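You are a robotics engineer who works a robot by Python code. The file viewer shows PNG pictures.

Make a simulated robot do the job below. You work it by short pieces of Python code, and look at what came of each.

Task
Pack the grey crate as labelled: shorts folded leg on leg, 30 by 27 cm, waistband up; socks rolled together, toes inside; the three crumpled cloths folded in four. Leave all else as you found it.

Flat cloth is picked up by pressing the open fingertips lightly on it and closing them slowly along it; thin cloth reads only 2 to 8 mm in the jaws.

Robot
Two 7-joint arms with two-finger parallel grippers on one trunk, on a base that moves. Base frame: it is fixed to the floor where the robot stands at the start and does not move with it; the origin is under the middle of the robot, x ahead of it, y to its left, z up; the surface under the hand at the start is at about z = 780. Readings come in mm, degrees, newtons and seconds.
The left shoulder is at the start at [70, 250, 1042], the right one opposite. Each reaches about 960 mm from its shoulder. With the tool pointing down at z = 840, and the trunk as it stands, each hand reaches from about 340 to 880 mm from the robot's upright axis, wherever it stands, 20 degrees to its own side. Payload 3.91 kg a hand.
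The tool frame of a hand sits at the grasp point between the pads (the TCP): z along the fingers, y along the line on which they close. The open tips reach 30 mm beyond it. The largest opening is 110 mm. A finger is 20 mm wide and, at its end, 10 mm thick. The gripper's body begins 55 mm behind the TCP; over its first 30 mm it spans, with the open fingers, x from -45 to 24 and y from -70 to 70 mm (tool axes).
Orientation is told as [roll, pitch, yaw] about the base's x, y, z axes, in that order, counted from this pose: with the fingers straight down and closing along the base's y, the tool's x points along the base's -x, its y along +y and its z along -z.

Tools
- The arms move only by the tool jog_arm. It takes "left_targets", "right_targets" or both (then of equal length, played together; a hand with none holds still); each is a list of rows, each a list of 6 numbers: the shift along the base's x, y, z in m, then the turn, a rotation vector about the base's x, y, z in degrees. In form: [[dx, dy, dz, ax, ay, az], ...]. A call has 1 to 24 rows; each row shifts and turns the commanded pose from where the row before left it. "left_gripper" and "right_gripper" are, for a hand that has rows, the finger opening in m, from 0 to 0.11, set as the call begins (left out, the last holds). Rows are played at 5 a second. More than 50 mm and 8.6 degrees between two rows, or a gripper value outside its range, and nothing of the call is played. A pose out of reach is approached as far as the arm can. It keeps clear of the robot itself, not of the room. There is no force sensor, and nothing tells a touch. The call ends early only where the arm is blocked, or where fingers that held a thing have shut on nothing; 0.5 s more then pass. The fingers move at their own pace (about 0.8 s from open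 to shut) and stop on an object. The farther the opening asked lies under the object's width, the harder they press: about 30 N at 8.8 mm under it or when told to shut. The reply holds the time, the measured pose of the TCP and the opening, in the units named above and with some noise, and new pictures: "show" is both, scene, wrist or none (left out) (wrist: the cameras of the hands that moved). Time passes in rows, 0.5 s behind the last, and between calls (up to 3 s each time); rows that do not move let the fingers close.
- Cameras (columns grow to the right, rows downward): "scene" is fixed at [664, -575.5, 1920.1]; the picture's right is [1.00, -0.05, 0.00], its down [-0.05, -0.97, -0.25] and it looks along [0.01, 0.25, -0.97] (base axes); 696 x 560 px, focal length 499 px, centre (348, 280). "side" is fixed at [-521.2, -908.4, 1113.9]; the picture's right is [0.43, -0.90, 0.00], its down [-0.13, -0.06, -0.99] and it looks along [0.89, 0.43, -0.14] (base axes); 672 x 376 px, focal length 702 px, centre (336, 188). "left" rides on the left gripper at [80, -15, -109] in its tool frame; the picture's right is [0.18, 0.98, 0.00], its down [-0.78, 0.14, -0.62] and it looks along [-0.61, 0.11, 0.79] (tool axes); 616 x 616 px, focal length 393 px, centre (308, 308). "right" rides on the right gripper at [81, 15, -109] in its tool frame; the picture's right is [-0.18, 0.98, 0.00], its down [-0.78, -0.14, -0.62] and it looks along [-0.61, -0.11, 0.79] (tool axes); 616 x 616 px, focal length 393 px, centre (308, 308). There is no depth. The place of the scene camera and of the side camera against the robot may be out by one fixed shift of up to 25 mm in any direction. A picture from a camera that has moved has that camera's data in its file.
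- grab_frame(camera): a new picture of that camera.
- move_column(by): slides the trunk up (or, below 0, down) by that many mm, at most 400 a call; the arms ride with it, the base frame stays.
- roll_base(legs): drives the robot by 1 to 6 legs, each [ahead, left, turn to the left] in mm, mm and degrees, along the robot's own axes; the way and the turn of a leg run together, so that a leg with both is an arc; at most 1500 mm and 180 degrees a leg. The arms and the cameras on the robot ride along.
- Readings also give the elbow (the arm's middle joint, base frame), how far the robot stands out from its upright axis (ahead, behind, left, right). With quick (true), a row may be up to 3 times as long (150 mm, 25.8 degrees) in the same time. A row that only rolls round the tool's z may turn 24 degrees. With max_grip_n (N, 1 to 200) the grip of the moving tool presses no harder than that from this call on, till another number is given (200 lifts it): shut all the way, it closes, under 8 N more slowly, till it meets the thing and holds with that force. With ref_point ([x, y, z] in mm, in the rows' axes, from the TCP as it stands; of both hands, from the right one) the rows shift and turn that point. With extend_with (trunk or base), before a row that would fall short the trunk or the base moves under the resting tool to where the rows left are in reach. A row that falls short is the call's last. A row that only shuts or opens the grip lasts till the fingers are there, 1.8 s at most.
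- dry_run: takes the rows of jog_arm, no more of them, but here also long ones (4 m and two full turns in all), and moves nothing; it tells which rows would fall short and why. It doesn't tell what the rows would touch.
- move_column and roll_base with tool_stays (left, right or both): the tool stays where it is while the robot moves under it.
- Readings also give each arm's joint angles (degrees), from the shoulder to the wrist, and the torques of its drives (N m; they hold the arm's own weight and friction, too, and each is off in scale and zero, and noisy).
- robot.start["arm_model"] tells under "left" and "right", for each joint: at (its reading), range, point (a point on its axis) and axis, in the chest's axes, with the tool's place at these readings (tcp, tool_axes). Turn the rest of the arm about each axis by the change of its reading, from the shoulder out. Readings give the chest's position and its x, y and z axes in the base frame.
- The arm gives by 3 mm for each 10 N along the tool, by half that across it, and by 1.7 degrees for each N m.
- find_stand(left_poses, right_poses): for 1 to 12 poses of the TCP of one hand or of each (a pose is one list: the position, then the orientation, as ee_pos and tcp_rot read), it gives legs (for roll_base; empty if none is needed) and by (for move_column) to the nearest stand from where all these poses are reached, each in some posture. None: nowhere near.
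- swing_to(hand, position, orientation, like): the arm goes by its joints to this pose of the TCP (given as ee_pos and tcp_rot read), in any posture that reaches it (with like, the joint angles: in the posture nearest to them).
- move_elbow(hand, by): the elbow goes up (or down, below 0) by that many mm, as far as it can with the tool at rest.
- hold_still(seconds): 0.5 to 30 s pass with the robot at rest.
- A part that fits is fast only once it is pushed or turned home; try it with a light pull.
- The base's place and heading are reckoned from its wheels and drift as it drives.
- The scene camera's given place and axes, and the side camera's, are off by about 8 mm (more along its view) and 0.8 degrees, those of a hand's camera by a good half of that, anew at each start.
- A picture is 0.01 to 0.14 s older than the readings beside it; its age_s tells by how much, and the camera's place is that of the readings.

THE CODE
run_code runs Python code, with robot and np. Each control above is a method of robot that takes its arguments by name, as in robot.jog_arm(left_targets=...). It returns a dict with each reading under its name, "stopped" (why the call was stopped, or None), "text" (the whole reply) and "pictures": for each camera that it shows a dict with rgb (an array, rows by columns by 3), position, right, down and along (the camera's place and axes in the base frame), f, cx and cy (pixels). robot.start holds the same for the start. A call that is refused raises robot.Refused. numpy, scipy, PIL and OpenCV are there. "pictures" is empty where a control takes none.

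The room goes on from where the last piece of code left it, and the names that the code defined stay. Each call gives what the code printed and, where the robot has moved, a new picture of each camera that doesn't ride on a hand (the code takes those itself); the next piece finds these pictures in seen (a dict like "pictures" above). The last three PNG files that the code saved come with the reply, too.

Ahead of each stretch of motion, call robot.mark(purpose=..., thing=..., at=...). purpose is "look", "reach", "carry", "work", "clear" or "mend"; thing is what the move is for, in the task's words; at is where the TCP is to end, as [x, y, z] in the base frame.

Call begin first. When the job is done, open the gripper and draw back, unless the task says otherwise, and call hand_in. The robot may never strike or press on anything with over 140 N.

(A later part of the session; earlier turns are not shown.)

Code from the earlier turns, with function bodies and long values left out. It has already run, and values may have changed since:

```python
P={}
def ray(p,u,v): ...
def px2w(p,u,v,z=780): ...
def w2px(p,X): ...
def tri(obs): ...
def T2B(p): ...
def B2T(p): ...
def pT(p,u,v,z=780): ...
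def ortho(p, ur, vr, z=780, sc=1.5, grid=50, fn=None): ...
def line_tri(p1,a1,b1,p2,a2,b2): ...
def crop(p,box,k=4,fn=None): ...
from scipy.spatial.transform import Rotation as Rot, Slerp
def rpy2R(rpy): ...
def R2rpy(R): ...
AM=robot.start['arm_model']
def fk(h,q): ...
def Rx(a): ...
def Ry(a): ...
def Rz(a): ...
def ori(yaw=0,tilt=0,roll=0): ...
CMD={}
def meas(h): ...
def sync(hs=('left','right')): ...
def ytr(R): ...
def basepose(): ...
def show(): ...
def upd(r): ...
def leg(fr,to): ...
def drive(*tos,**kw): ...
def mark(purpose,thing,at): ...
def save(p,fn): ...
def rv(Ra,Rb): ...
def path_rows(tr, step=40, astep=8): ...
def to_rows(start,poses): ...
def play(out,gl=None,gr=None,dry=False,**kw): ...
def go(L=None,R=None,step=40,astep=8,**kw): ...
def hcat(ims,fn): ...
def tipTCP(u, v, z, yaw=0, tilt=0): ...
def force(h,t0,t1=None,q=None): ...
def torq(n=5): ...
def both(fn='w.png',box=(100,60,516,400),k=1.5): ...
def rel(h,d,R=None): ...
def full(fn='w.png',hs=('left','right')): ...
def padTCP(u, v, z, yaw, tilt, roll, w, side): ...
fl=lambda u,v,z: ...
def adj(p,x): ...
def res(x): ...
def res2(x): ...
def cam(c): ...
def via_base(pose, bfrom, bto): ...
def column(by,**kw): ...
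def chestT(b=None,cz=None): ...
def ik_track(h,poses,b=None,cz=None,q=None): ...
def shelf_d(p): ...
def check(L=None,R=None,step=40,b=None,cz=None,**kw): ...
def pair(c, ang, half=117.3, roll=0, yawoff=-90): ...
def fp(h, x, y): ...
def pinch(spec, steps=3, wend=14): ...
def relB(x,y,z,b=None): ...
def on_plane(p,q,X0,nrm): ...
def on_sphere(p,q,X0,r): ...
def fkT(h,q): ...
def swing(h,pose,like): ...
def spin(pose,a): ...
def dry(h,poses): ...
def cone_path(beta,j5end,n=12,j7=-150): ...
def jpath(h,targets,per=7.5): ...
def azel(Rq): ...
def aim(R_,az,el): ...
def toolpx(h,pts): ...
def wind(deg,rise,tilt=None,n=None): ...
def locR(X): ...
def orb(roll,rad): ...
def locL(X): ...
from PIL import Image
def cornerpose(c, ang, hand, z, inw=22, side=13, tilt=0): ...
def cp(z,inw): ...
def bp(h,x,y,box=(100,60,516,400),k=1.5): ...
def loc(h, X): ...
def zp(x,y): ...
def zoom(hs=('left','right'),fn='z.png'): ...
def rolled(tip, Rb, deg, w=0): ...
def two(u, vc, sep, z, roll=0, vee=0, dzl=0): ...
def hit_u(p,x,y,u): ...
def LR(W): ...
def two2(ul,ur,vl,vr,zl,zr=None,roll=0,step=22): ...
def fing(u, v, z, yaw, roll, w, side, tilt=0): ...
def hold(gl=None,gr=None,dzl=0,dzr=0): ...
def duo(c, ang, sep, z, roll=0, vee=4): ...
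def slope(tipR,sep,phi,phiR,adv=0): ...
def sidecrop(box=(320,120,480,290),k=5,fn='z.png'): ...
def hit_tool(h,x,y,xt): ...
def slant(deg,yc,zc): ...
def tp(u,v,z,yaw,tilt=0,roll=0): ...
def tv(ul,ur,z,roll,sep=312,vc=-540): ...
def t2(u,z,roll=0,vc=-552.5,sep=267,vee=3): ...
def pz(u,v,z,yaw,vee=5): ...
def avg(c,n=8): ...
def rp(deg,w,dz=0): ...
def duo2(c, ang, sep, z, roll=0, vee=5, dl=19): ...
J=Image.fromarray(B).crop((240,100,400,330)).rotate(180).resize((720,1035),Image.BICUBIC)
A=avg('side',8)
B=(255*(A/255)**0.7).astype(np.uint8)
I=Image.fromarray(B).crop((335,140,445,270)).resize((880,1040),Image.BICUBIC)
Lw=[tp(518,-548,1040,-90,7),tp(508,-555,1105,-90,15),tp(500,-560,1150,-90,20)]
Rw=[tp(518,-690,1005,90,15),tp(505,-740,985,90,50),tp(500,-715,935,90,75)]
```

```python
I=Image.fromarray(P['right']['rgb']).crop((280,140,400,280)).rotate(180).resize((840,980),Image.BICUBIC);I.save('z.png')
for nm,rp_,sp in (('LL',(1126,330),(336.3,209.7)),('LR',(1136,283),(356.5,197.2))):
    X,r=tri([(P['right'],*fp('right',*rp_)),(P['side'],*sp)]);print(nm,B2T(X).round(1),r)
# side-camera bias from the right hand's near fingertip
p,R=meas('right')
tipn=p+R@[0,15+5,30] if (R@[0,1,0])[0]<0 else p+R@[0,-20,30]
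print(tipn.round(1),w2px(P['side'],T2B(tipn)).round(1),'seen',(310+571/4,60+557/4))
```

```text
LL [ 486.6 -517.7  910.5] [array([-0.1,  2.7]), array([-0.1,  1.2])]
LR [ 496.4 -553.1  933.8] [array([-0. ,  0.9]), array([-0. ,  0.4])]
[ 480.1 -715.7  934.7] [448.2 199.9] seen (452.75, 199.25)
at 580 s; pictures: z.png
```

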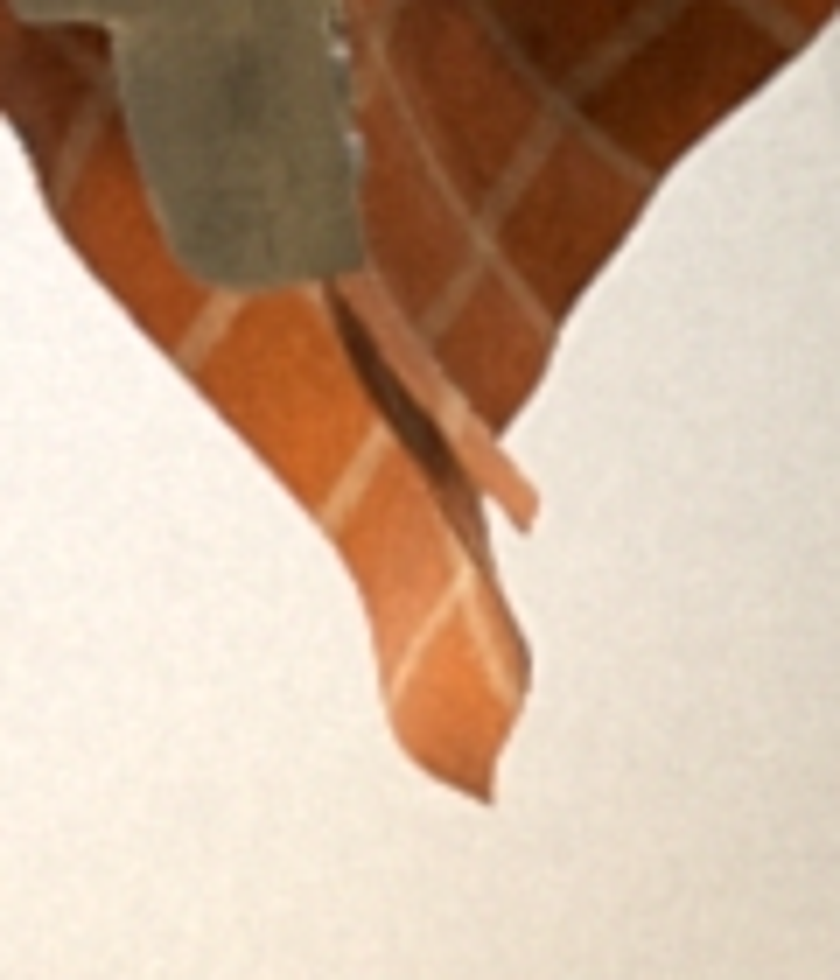

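```python
for nm,rp_,sp in (('LL',(1126,330),(336.3,209.7)),('LR',(1136,283),(356.5,197.2)),('edge',(1108,306),(326,200))):
    X,r=tri([(P['right'],*fp('right',*rp_)),(P['side'],sp[0]-4.5,sp[1]+.6)]);print(nm,B2T(X).round(1),r)
for Rw in ([tp(490,-620,918,90,86),tp(485,-540,915,90,88)],[tp(470,-620,918,80,86),tp(480,-540,915,80,88)],[tp(490,-620,918,90,86),tp(485,-500,915,90,88)]):
    print(check(None,Rw,step=30)['text'])
print(AM['right']['range'])
```

```text
LL [ 486.5 -509.6  910.2] [array([-0.1,  1.6]), array([-0. ,  0.7])]
LR [ 496.6 -545.2  933.7] [array([ 0. , -0.7]), array([ 0.1, -0.3])]
edge [ 475.8 -492.9  929.6] [array([-0. ,  1.1]), array([-0. ,  0.5])]
right n 7 ikerr 0 shelf: elb 528 wr 375 cam 452 | elb vmin -1114 zmin 1032 cam zmin 840 end [  266. -1039.  1032.] | lim [104.  68.  73.  44.   4.  67.  59.] q [  38.   45.  -74.   99.  158.  -37. -113.]
dry 7 every row is in reach
every row is in reach
right n 7 ikerr 0 shelf: elb 547 wr 385 cam 458 | elb vmin -1119 zmin 1022 cam zmin 840 end [  237. -1049.  1022.] | lim [96. 70. 74. 36. -0. 70. 53.] q [  32.   47.  -71.  106.  162.  -25. -118.]
dry 7 every row is in reach
every row is in reach
right n 9 ikerr 0 shelf: elb 519 wr 375 cam 452 | elb vmin -1114 zmin 1020 cam zmin 840 end [  283. -1015.  1020.] | lim [104.  63.  72.  44.   4.  67.  59.] q [  39.   40.  -75.   99.  156.  -34. -111.]
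dry 9 every row is in reach
every row is in reach
[[-66.0, 170.0], [-23.0, 147.0], [-147.0, 147.0], [2.0, 144.0], [-164.0, 164.0], [-115.0, 115.0], [-172.0, 172.0]]
at 580 s; pictures: scene, side
```

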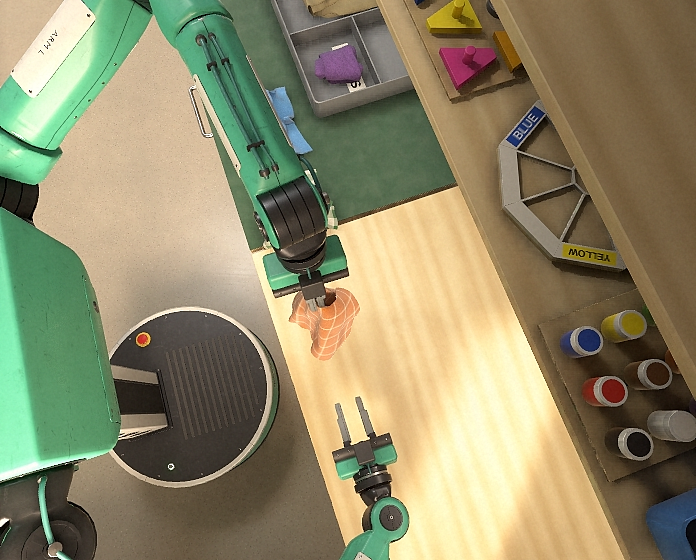

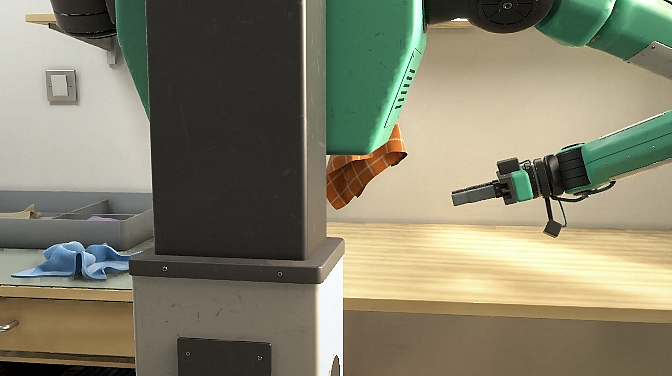

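```python
mark('reach','orange cloth',(485,-530,916))
go(None,[tp(490,-620,918,90,86),tp(484,-522,916,90,88)],step=30)
show()
J=Image.fromarray(cam('right')['rgb']).crop((220,130,420,310)).rotate(180).resize((1000,900),Image.BICUBIC);J.save('w.png')
sidecrop((320,160,420,240),9,'z.png')
```

```text
t 582.1 base [  11.1 -519.9   -0.4] chest z 1261.8 stopped None
left [ 499.5 -549.5 1176.9] [-90.3  20.3  -0.1] w 1.9 err [-0.5  0.3 -1.3] elb [ 421. -125. 1422.] q [116, 24, -105, 110, 115, -59, -11]
right [ 483.1 -552.1  916.7] [88.1 87.8  1.9] w 30.1 err [-0.9 -0.1 -0.3] elb [  236. -1014.   986.] q [28, 40, -60, 101, 139, -40, -99]
at 583 s; pictures: scene, side, w.png, z.png
```

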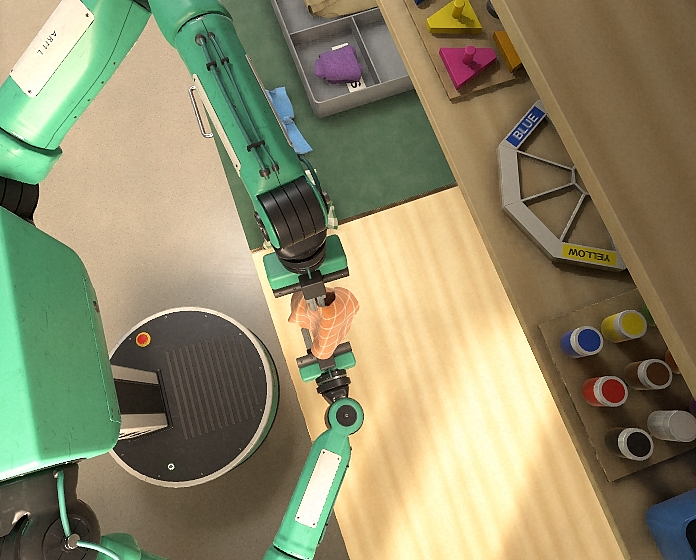

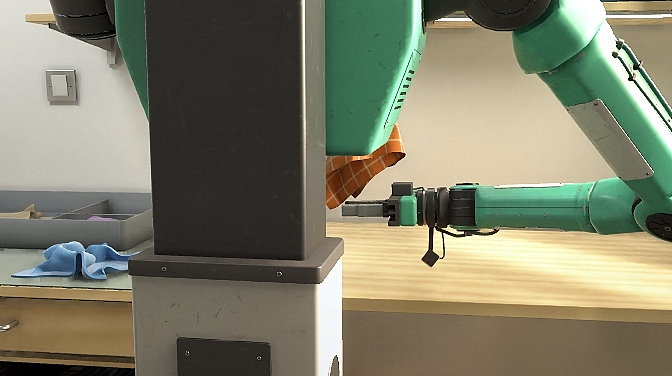

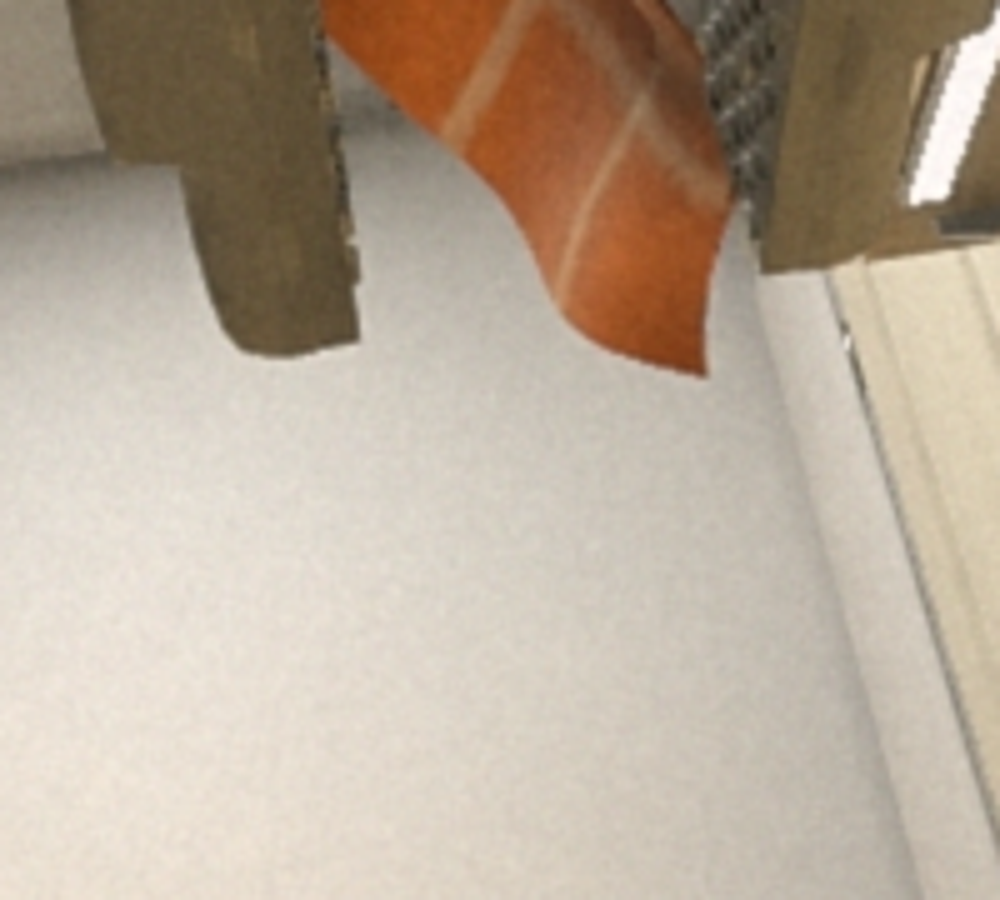

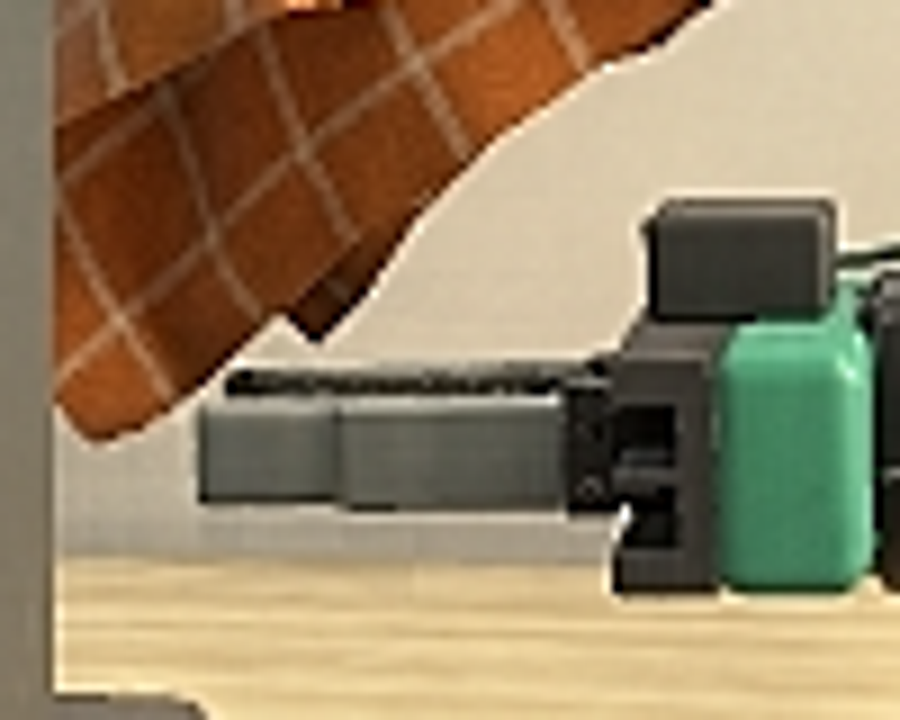

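```python
go(None,[tp(490,-512,918,90,88),tp(489,-488,919.5,90,88)],step=14)
J=Image.fromarray(cam('right')['rgb']).crop((220,170,420,330)).rotate(180).resize((700,560),Image.BICUBIC)
hold(None,0)
show()
K=Image.fromarray(cam('right')['rgb']).crop((220,170,420,330)).rotate(180).resize((700,560),Image.BICUBIC)
hcat([J,K],'w.png')
sidecrop((320,160,420,240),9,'z.png')
```

```text
t 586.1 base [  11.1 -519.9   -0.4] chest z 1262.4 stopped None
left [ 499.6 -549.2 1177.2] [-90.3  20.3  -0.1] w 1.9 err [-0.4  0.5 -1. ] elb [ 421. -125. 1422.] q [116, 24, -105, 110, 115, -59, -11]
right [ 488.6 -518.4  920.5] [89.9 87.8  0.1] w 0.0 err [-0.4 -0.4 -0. ] elb [ 254. -993.  980.] q [30, 36, -62, 100, 137, -37, -96]
at 586 s; pictures: scene, side, w.png, z.png
```

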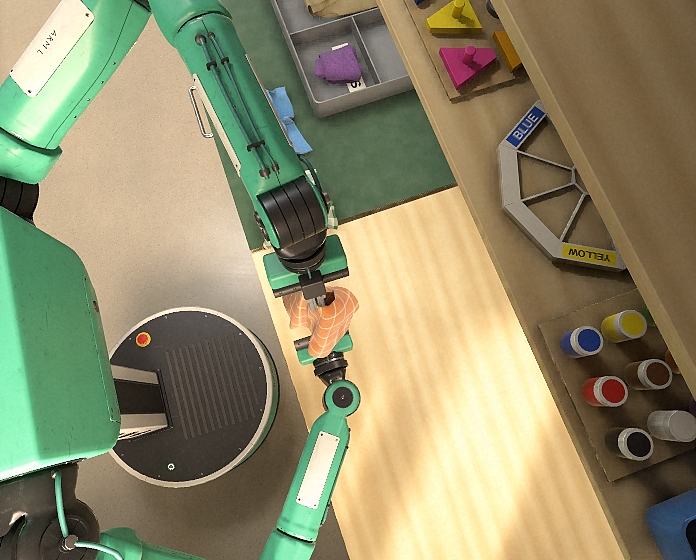

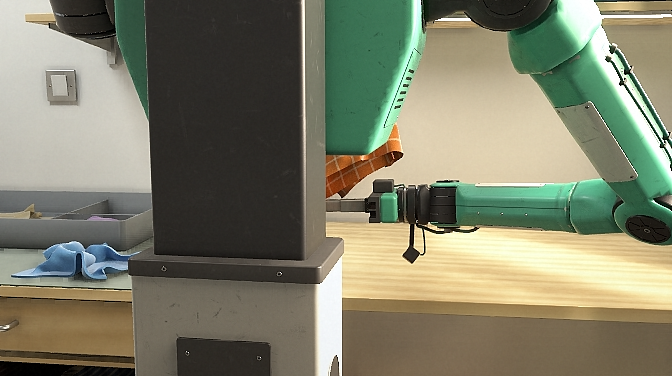

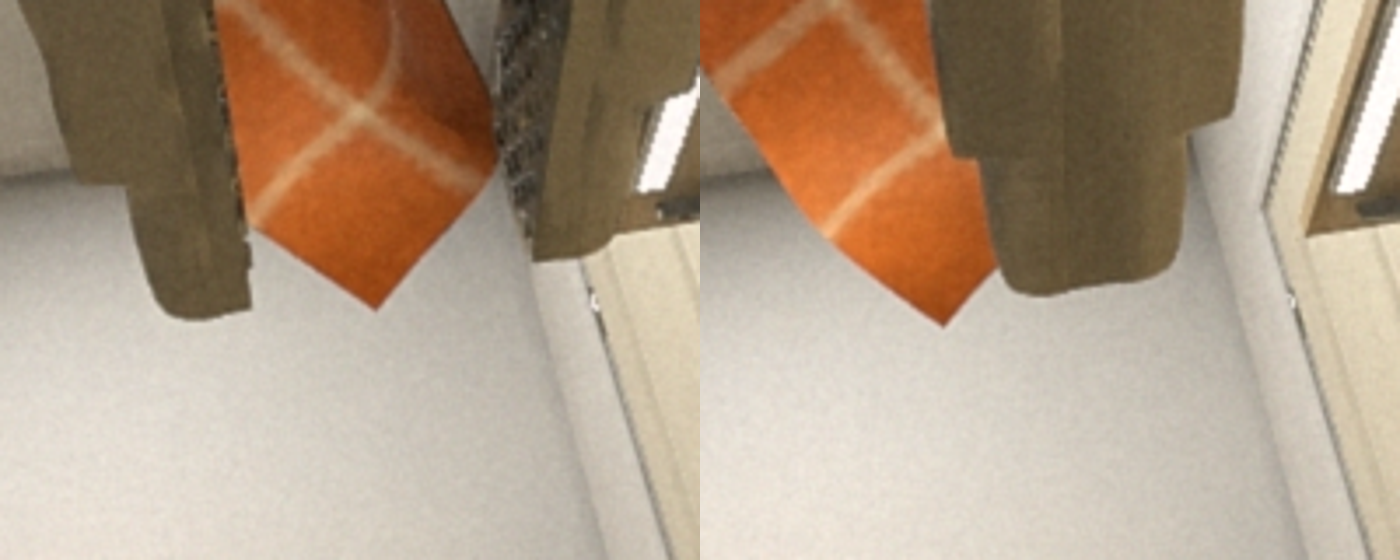

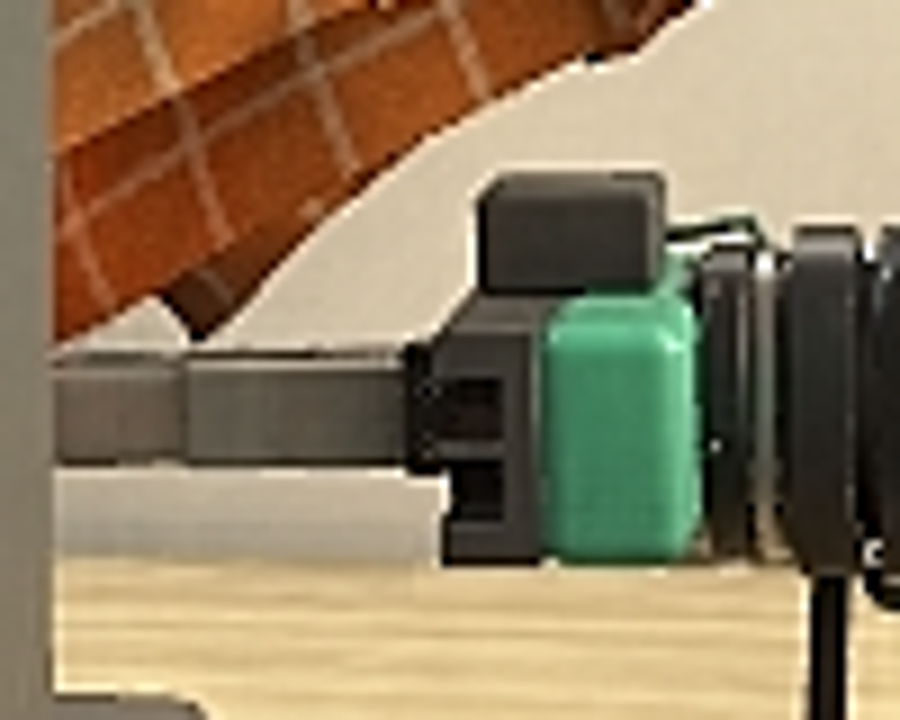

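```python
mark('mend','orange cloth',(500,-620,916))
go([tp(495,-565,1150,-100,20),tp(488,-600,1150,-122,20)],[tp(492,-540,912,90,88),tp(498,-595,914,90,88)],step=20,gr=36)
r=upd(robot.hold_still(seconds=0.8))
show()
J=Image.fromarray(cam('right')['rgb']).crop((220,130,420,310)).rotate(180).resize((1000,900),Image.BICUBIC);J.save('w.png')
sidecrop((330,160,430,240),9,'z.png')
```

```text
t 589.0 base [  11.1 -519.9   -0.4] chest z 1261.9 stopped None
left [ 493.  -591.4 1177.4] [-122.2   20.1   -0.2] w 1.9 err [-0.5 -0.1 -0.8] elb [ 451. -173. 1386.] q [109, 17, -98, 101, 121, -70, -44]
right [ 497.2 -625.5  915.1] [87.5 87.7  2.5] w 36.0 err [-0.8 -0.5  0.1] elb [  209. -1040.   997.] q [24, 44, -51, 98, 141, -50, -100]
at 590 s; pictures: scene, side, w.png, z.png
```

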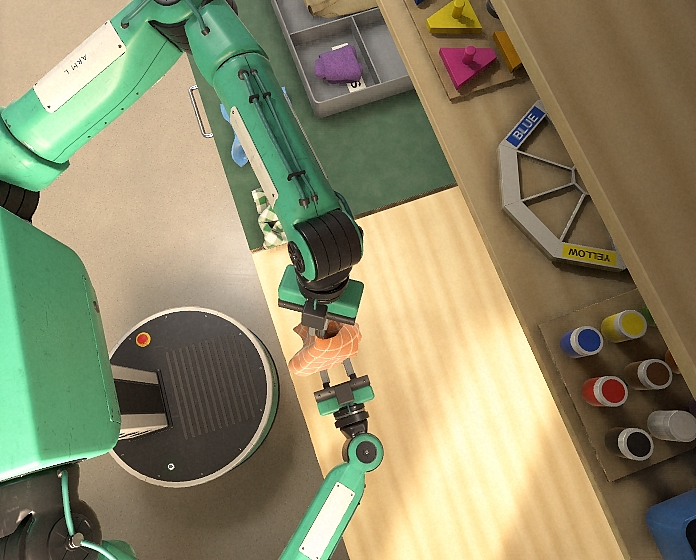

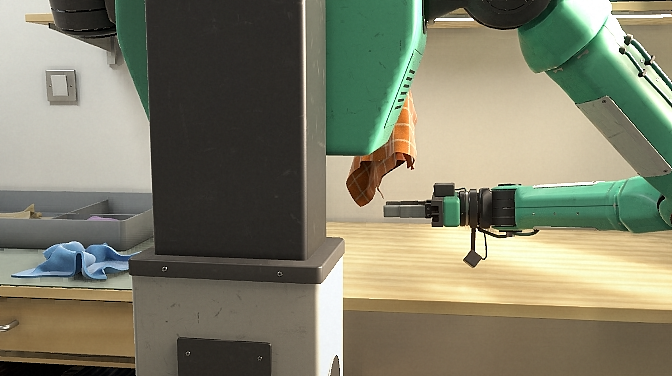

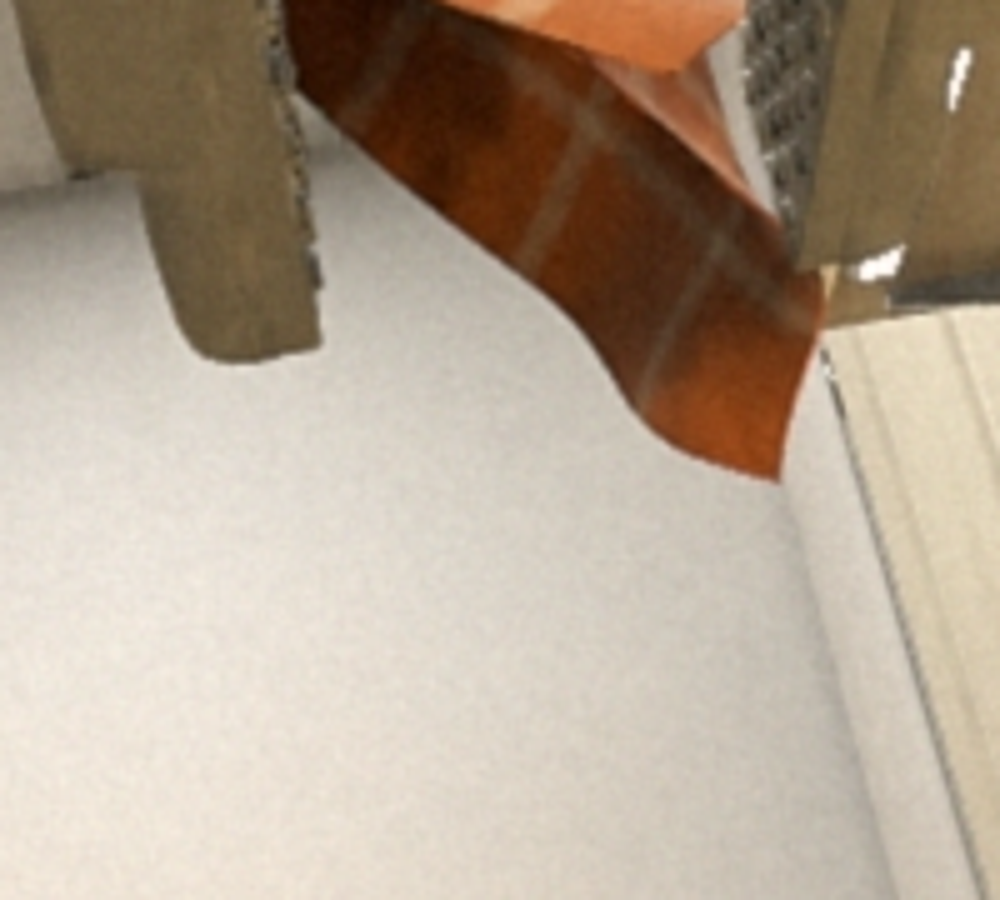

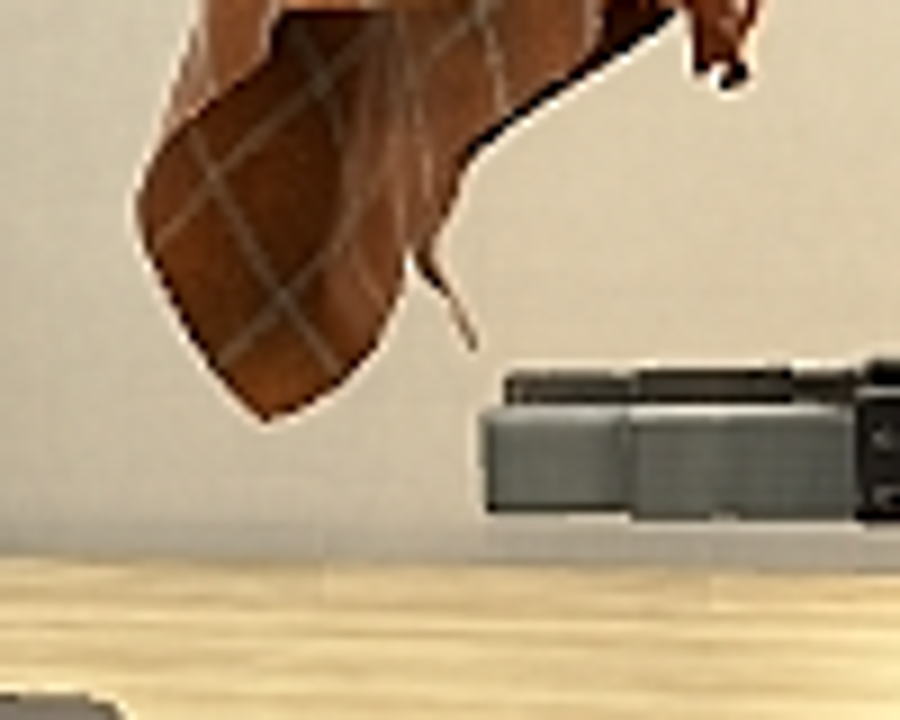

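```python
def rz(x,y): return 420-x/5-.5,310-y/5-.5
def sz(x,y): return 330+x/9-.5-4.0,160+y/9-.5+1.0
p,R=meas('right');tipn=p+R@[0,-(18+10),30] if (R@[0,1,0])[0]>0 else p+R@[0,28,30]
print(tipn.round(1),w2px(P['side'],T2B(tipn)).round(1),sz(484,468))
pts={}
for nm,a,b in (('corner',(778,480),(265,420)),('l-A',(640,415),(218,365)),('l-B',(640,415),(338,372)),('r-A',(820,335),(218,365)),('r-B',(820,335),(338,372)),('cross',(720,245),(283,303)),('l2-A2',(525,275),(152,255)),('l2-B2',(525,275),(385,325)),('LR',(660,72),(475,350))):
    X,r=tri([(P['right'],*rz(*a)),(P['side'],*sz(*b))]);pts[nm]=B2T(X);print(nm,B2T(X).round(1),r)
```

```text
[ 469.2 -595.5  913.9] [378.6 211.5] (379.27777777777777, 212.5)
corner [ 520.5 -546.1  909.4] [array([-0.1,  5.9]), array([-0.6,  1.5])]
l-A [ 508.9 -538.   922.5] [array([-0.2,  5.5]), array([-0.7,  1.5])]
l-B [ 507.  -560.6  917.6] [array([-0.3, 15.4]), array([-1.7,  3.7])]
r-A [ 529.7 -537.3  923.6] [array([ 0.1, -3.2]), array([ 0.5, -0.9])]
r-B [ 525.7 -560.2  918.6] [array([-0.1,  6.6]), array([-0.8,  1.6])]
cross [ 519.8 -550.1  934.5] [array([-0.1,  4.1]), array([-0.6,  1. ])]
l2-A2 [ 500.2 -526.2  946.9] [array([-0.1,  3.4]), array([-0.5,  1. ])]
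l2-B2 [ 497.5 -570.9  929.2] [array([-0.5, 14.8]), array([-1.9,  3.5])]
LR [ 509.8 -591.1  928.9] [array([-0. ,  0.3]), array([-0. ,  0.1])]
at 590 s; pictures: none, as the robot has not moved
```

```python
go([tp(488,-600,1172,-144,20)],[tp(538,-590,936,92,97)],step=16,astep=6,gr=40)
r=upd(robot.hold_still(seconds=0.5))
show()
J=Image.fromarray(cam('right')['rgb']).crop((220,130,420,310)).rotate(180).resize((1000,900),Image.BICUBIC);J.save('w.png')
sidecrop((330,150,430,230),9,'z.png')
```

```text
t 591.6 base [  11.1 -519.9   -0.4] chest z 1262.8 stopped None
left [ 496.  -593.8 1199.7] [-144.1   20.2   -0.1] w 1.9 err [-0.3  0.2 -0.5] elb [ 458. -194. 1378.] q [107, 14, -94, 94, 125, -81, -66]
right [ 538.6 -620.3  932.2] [ -89.6   83.  -178.6] w 40.0 err [-0.4 -0.5 -0.1] elb [ 225. -993.  964.] q [24, 36, -43, 88, 143, -61, -101]
at 592 s; pictures: scene, side, w.png, z.png
```

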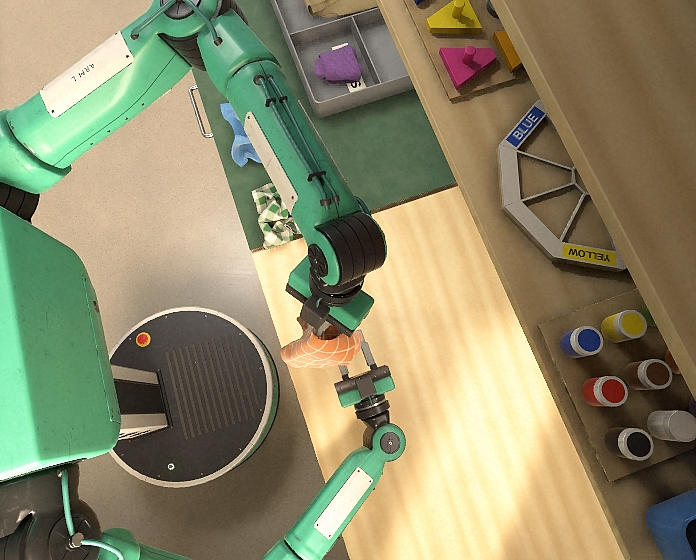

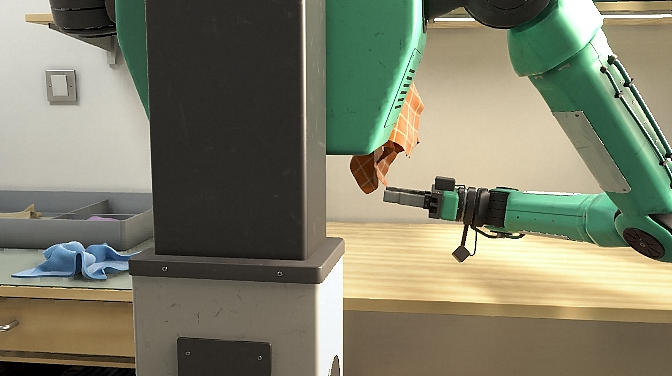

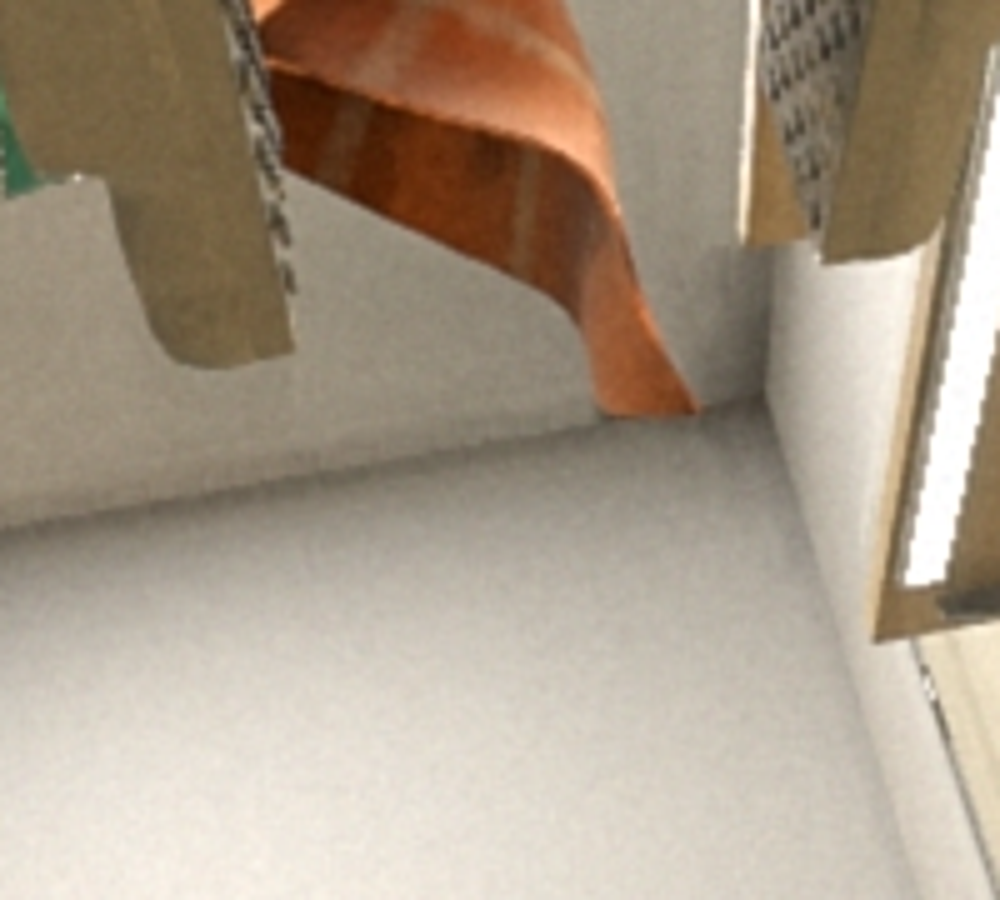

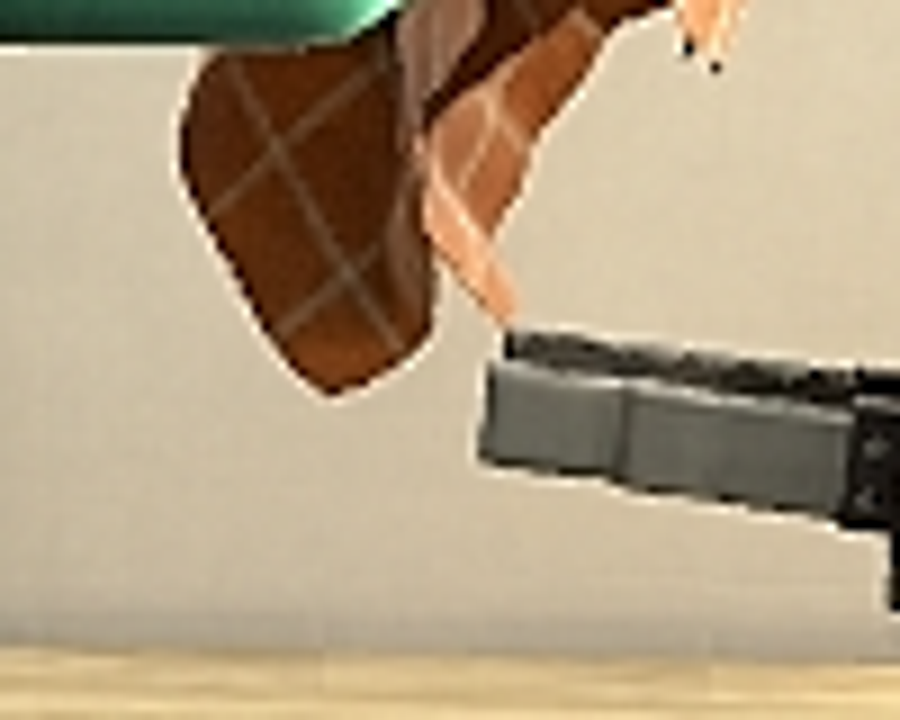

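```python
mark('reach','orange cloth',(543,-570,940))
go(None,[tp(543,-540,943,92,97)],step=14)
J=Image.fromarray(cam('right')['rgb']).crop((220,170,420,330)).rotate(180).resize((700,560),Image.BICUBIC)
sidecrop((330,150,430,230),9,'s.png')
hold(None,0)
show()
K=Image.fromarray(cam('right')['rgb']).crop((220,170,420,330)).rotate(180).resize((700,560),Image.BICUBIC)
hcat([J,K],'w.png')
sidecrop((330,150,430,230),9,'z.png')
```

```text
t 596.3 base [  11.1 -519.9   -0.4] chest z 1263.0 stopped None
left [ 495.8 -593.7 1199.7] [-144.1   20.2   -0.1] w 1.9 err [-0.5  0.3 -0.5] elb [ 458. -194. 1378.] q [107, 14, -94, 94, 125, -81, -66]
right [ 543.6 -569.7  939. ] [-87.1  83.2 179. ] w 1.8 err [-0.5  0.1 -0.3] elb [ 243. -967.  955.] q [26, 32, -46, 89, 140, -56, -99]
at 597 s; pictures: scene, side, s.png, w.png, z.png
```

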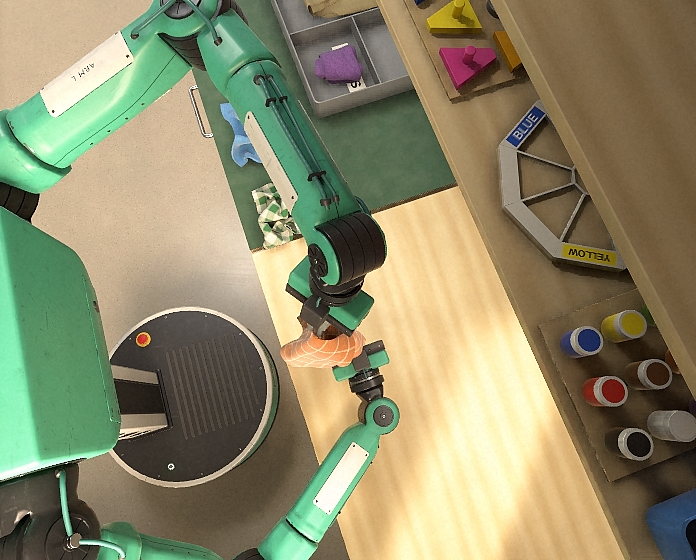

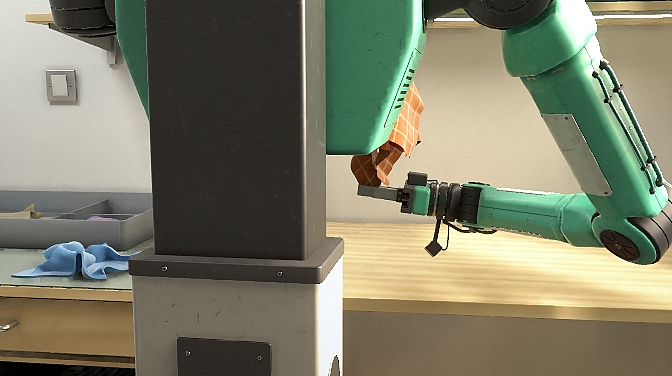

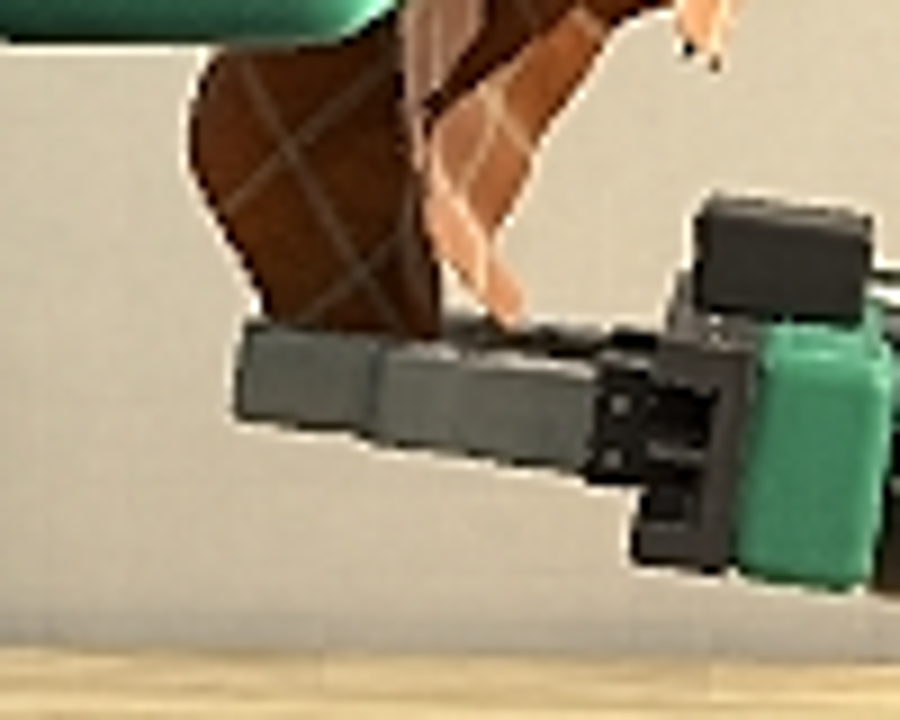

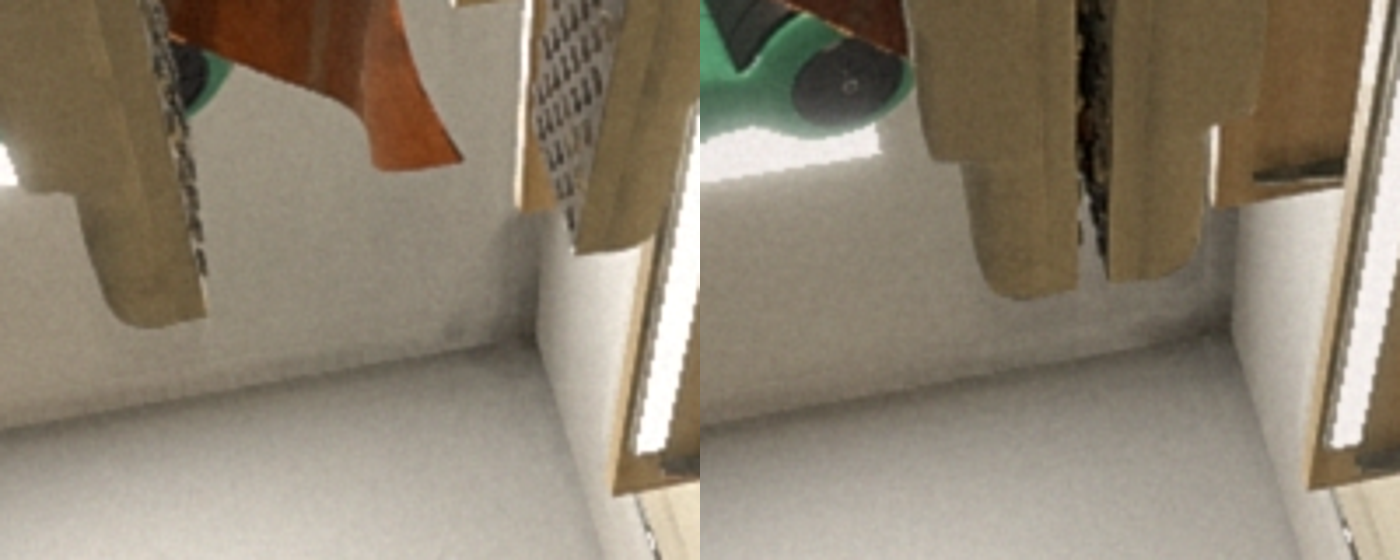

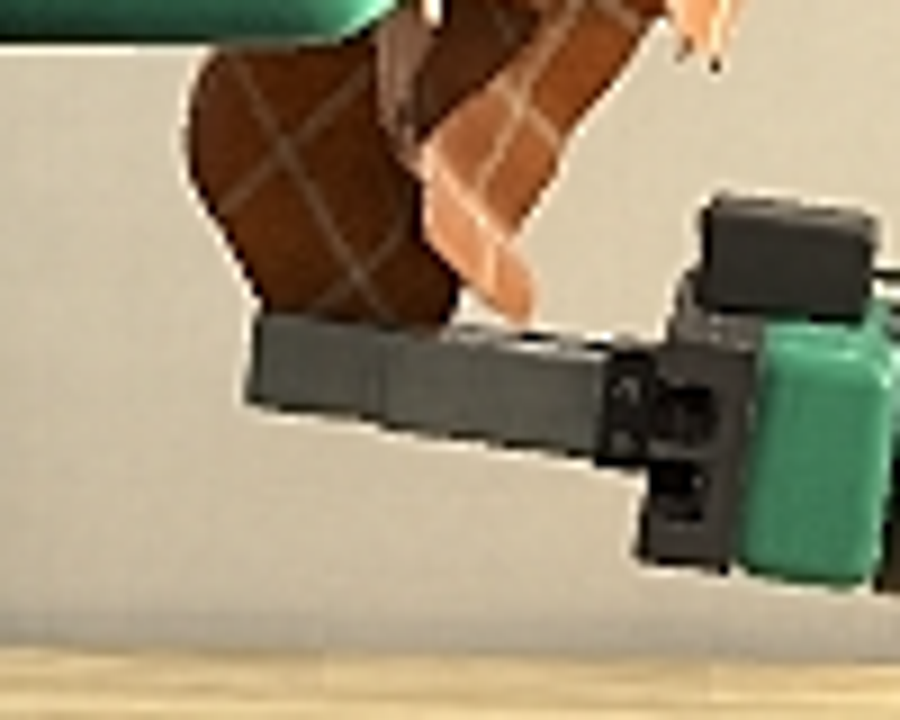

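```python
mark('mend','orange cloth',(520,-720,1250))
Lw=[tp(490,-560,1172,-125,22),tp(485,-530,1150,-105,30),tp(480,-530,1130,-90,45)]
Rw=[tp(545,-640,970,92,80),tp(535,-715,1090,92,45),tp(520,-720,1220,92,15)]
print(check(Lw,Rw,step=32)['text'])
```

```text
left n 14 ikerr 0 shelf: elb 286 wr 195 cam 160 | elb vmin -180 zmin 1334 cam zmin 1172 end [ 387.  -19. 1334.] | lim [ 61.  39.  44.  22.  39.  36. 110.] q [ 104.   42. -103.  122.  111.  -38.  -19.]
right n 14 ikerr 0 shelf: elb 389 wr 202 cam 211 | elb vmin -1112 zmin 973 cam zmin 863 end [  353. -1063.  1267.] | lim [81. 58. 86. 32. 25. 12. 76.] q [  89.   49.  -61.  110.  107. -103.  -27.]
dry 14 every row is in reach
every row is in reach
at 597 s; pictures: scene, side
```

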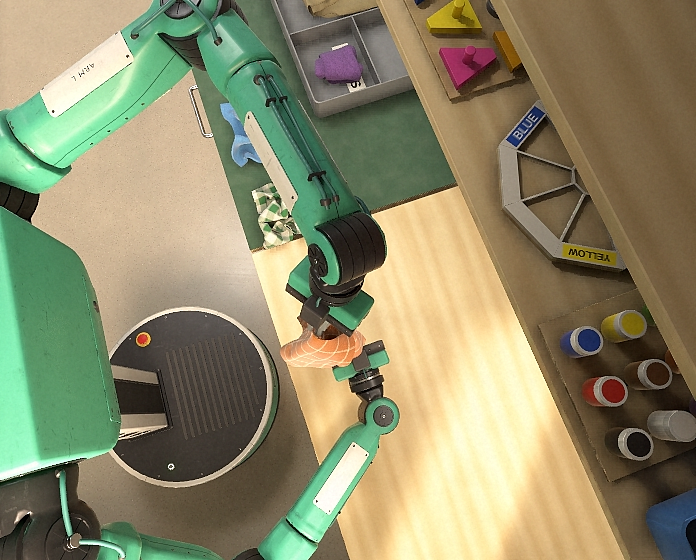

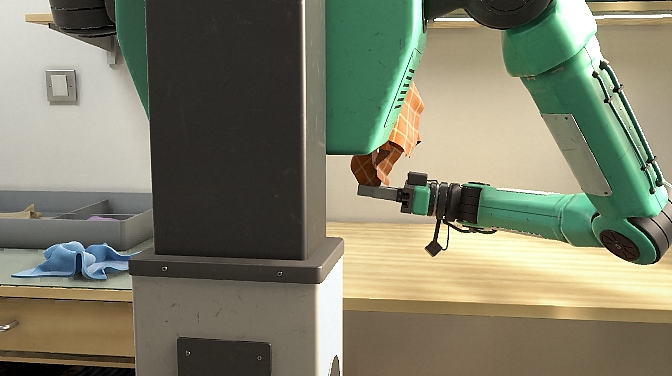

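```python
go(Lw,Rw,step=32)
hold(28,None)
go([tp(475,-520,1060,-90,62),tp(470,-560,975,-90,78)],None,step=32)
show()
full('w.png')
sidecrop((360,20,540,290),4,'z.png')
```

```text
t 603.1 base [  11.1 -519.9   -0.4] chest z 1262.4 stopped None
left [ 468.9 -530.   980.1] [-91.4  78.3   1.4] w 28.0 err [-1.1  0.7 -1.1] elb [ 313.   -9. 1064.] q [48, 44, -78, 113, 128, -23, -76]
right [ 519.8 -727.2 1249.1] [92.1 15.  -0.4] w 1.8 err [-0.5  0.6  0.1] elb [  353. -1063.  1267.] q [89, 49, -61, 111, 107, -103, -26]
at 604 s; pictures: scene, side, w.png, z.png
```

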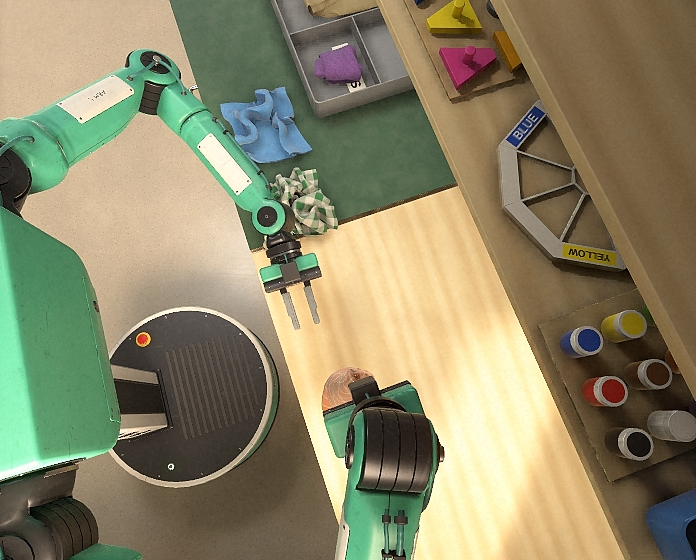

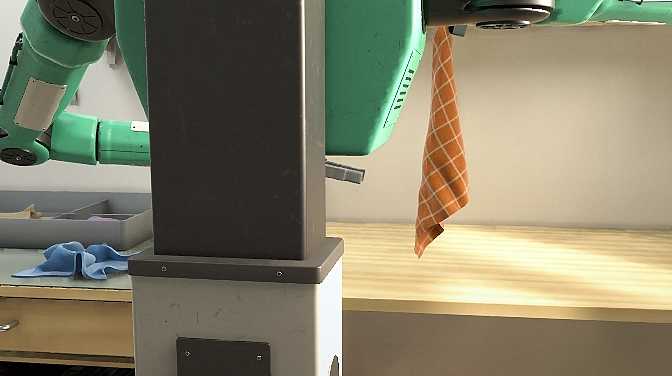

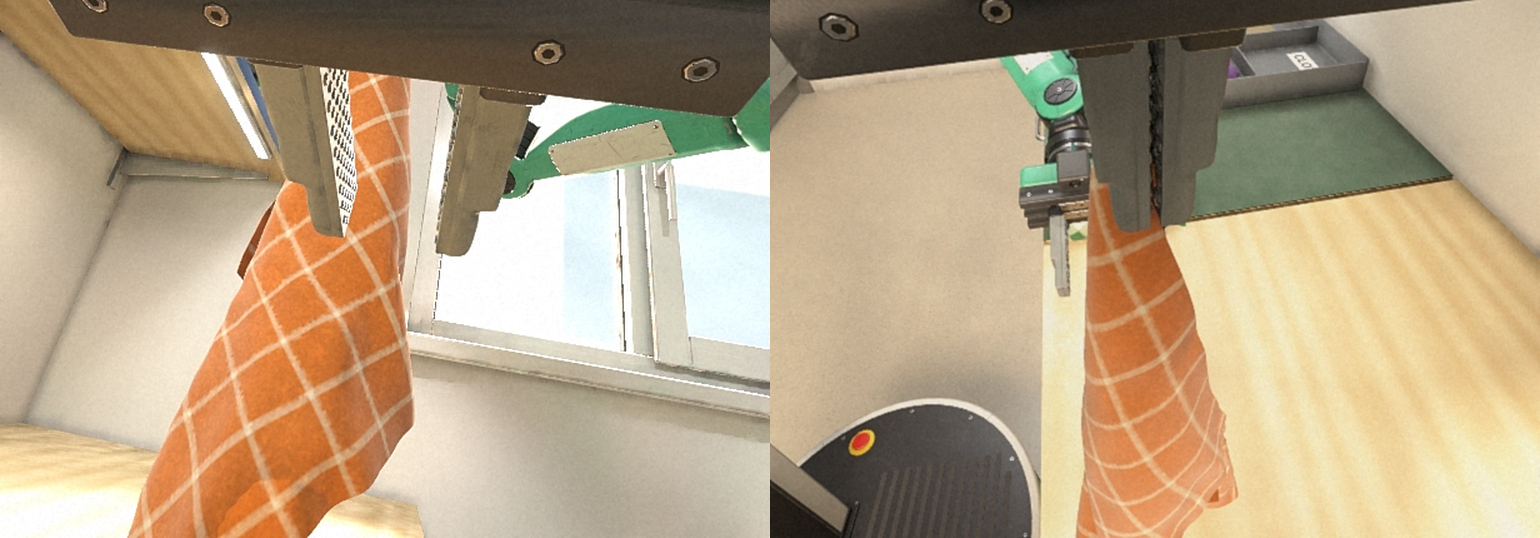

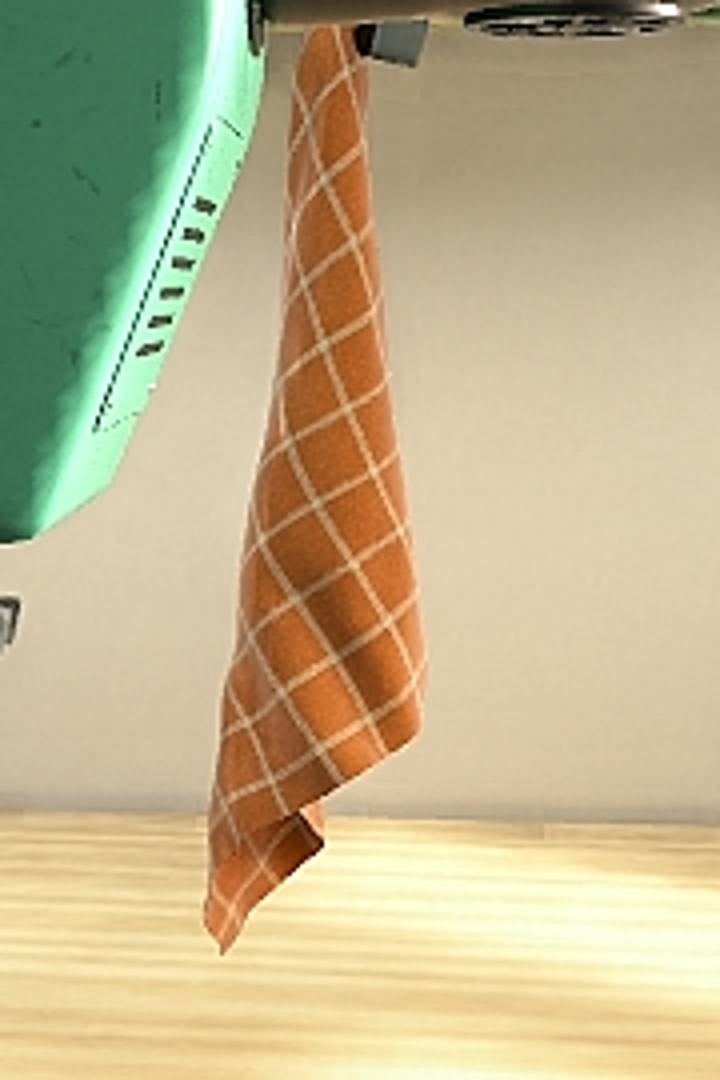

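```python
p0,R0_=CMD['right']
def spin(R,deg): return Rot.from_rotvec(-R[:,2]*np.radians(deg)).as_matrix()@R
mark('look','orange cloth',(520,-727,1260))
Rw=[(p0+[0,0,5],spin(R0_,45)),(p0+[0,0,12],spin(R0_,90))]
print(check(None,Rw)['text'])
go(None,Rw)
r=upd(robot.hold_still(seconds=0.6))
show()
full('w.png')
sidecrop((360,20,540,290),4,'z.png')
```

```text
right n 12 ikerr 0 shelf: elb 375 wr 220 cam 141 | elb vmin -1061 zmin 1246 cam zmin 1335 end [  367. -1049.  1246.] | lim [82. 69. 86. 34. 57.  6. 57.] q [  84.   46.  -53.  109.  105. -109. -115.]
dry 12 every row is in reach
every row is in reach
t 608.2 base [  11.1 -519.9   -0.4] chest z 1263.4 stopped None
left [ 469.  -529.8  980.4] [-91.3  78.3   1.2] w 28.0 err [-1.   0.9 -0.8] elb [ 313.   -9. 1066.] q [48, 44, -78, 113, 128, -23, -76]
right [ 519.7 -727.4 1260.9] [-177.9   -0.1  -15.1] w 1.8 err [-0.6  0.4 -0.1] elb [  356. -1059.  1269.] q [89, 48, -60, 110, 108, -104, -116]
at 609 s; pictures: scene, side, w.png, z.png
```

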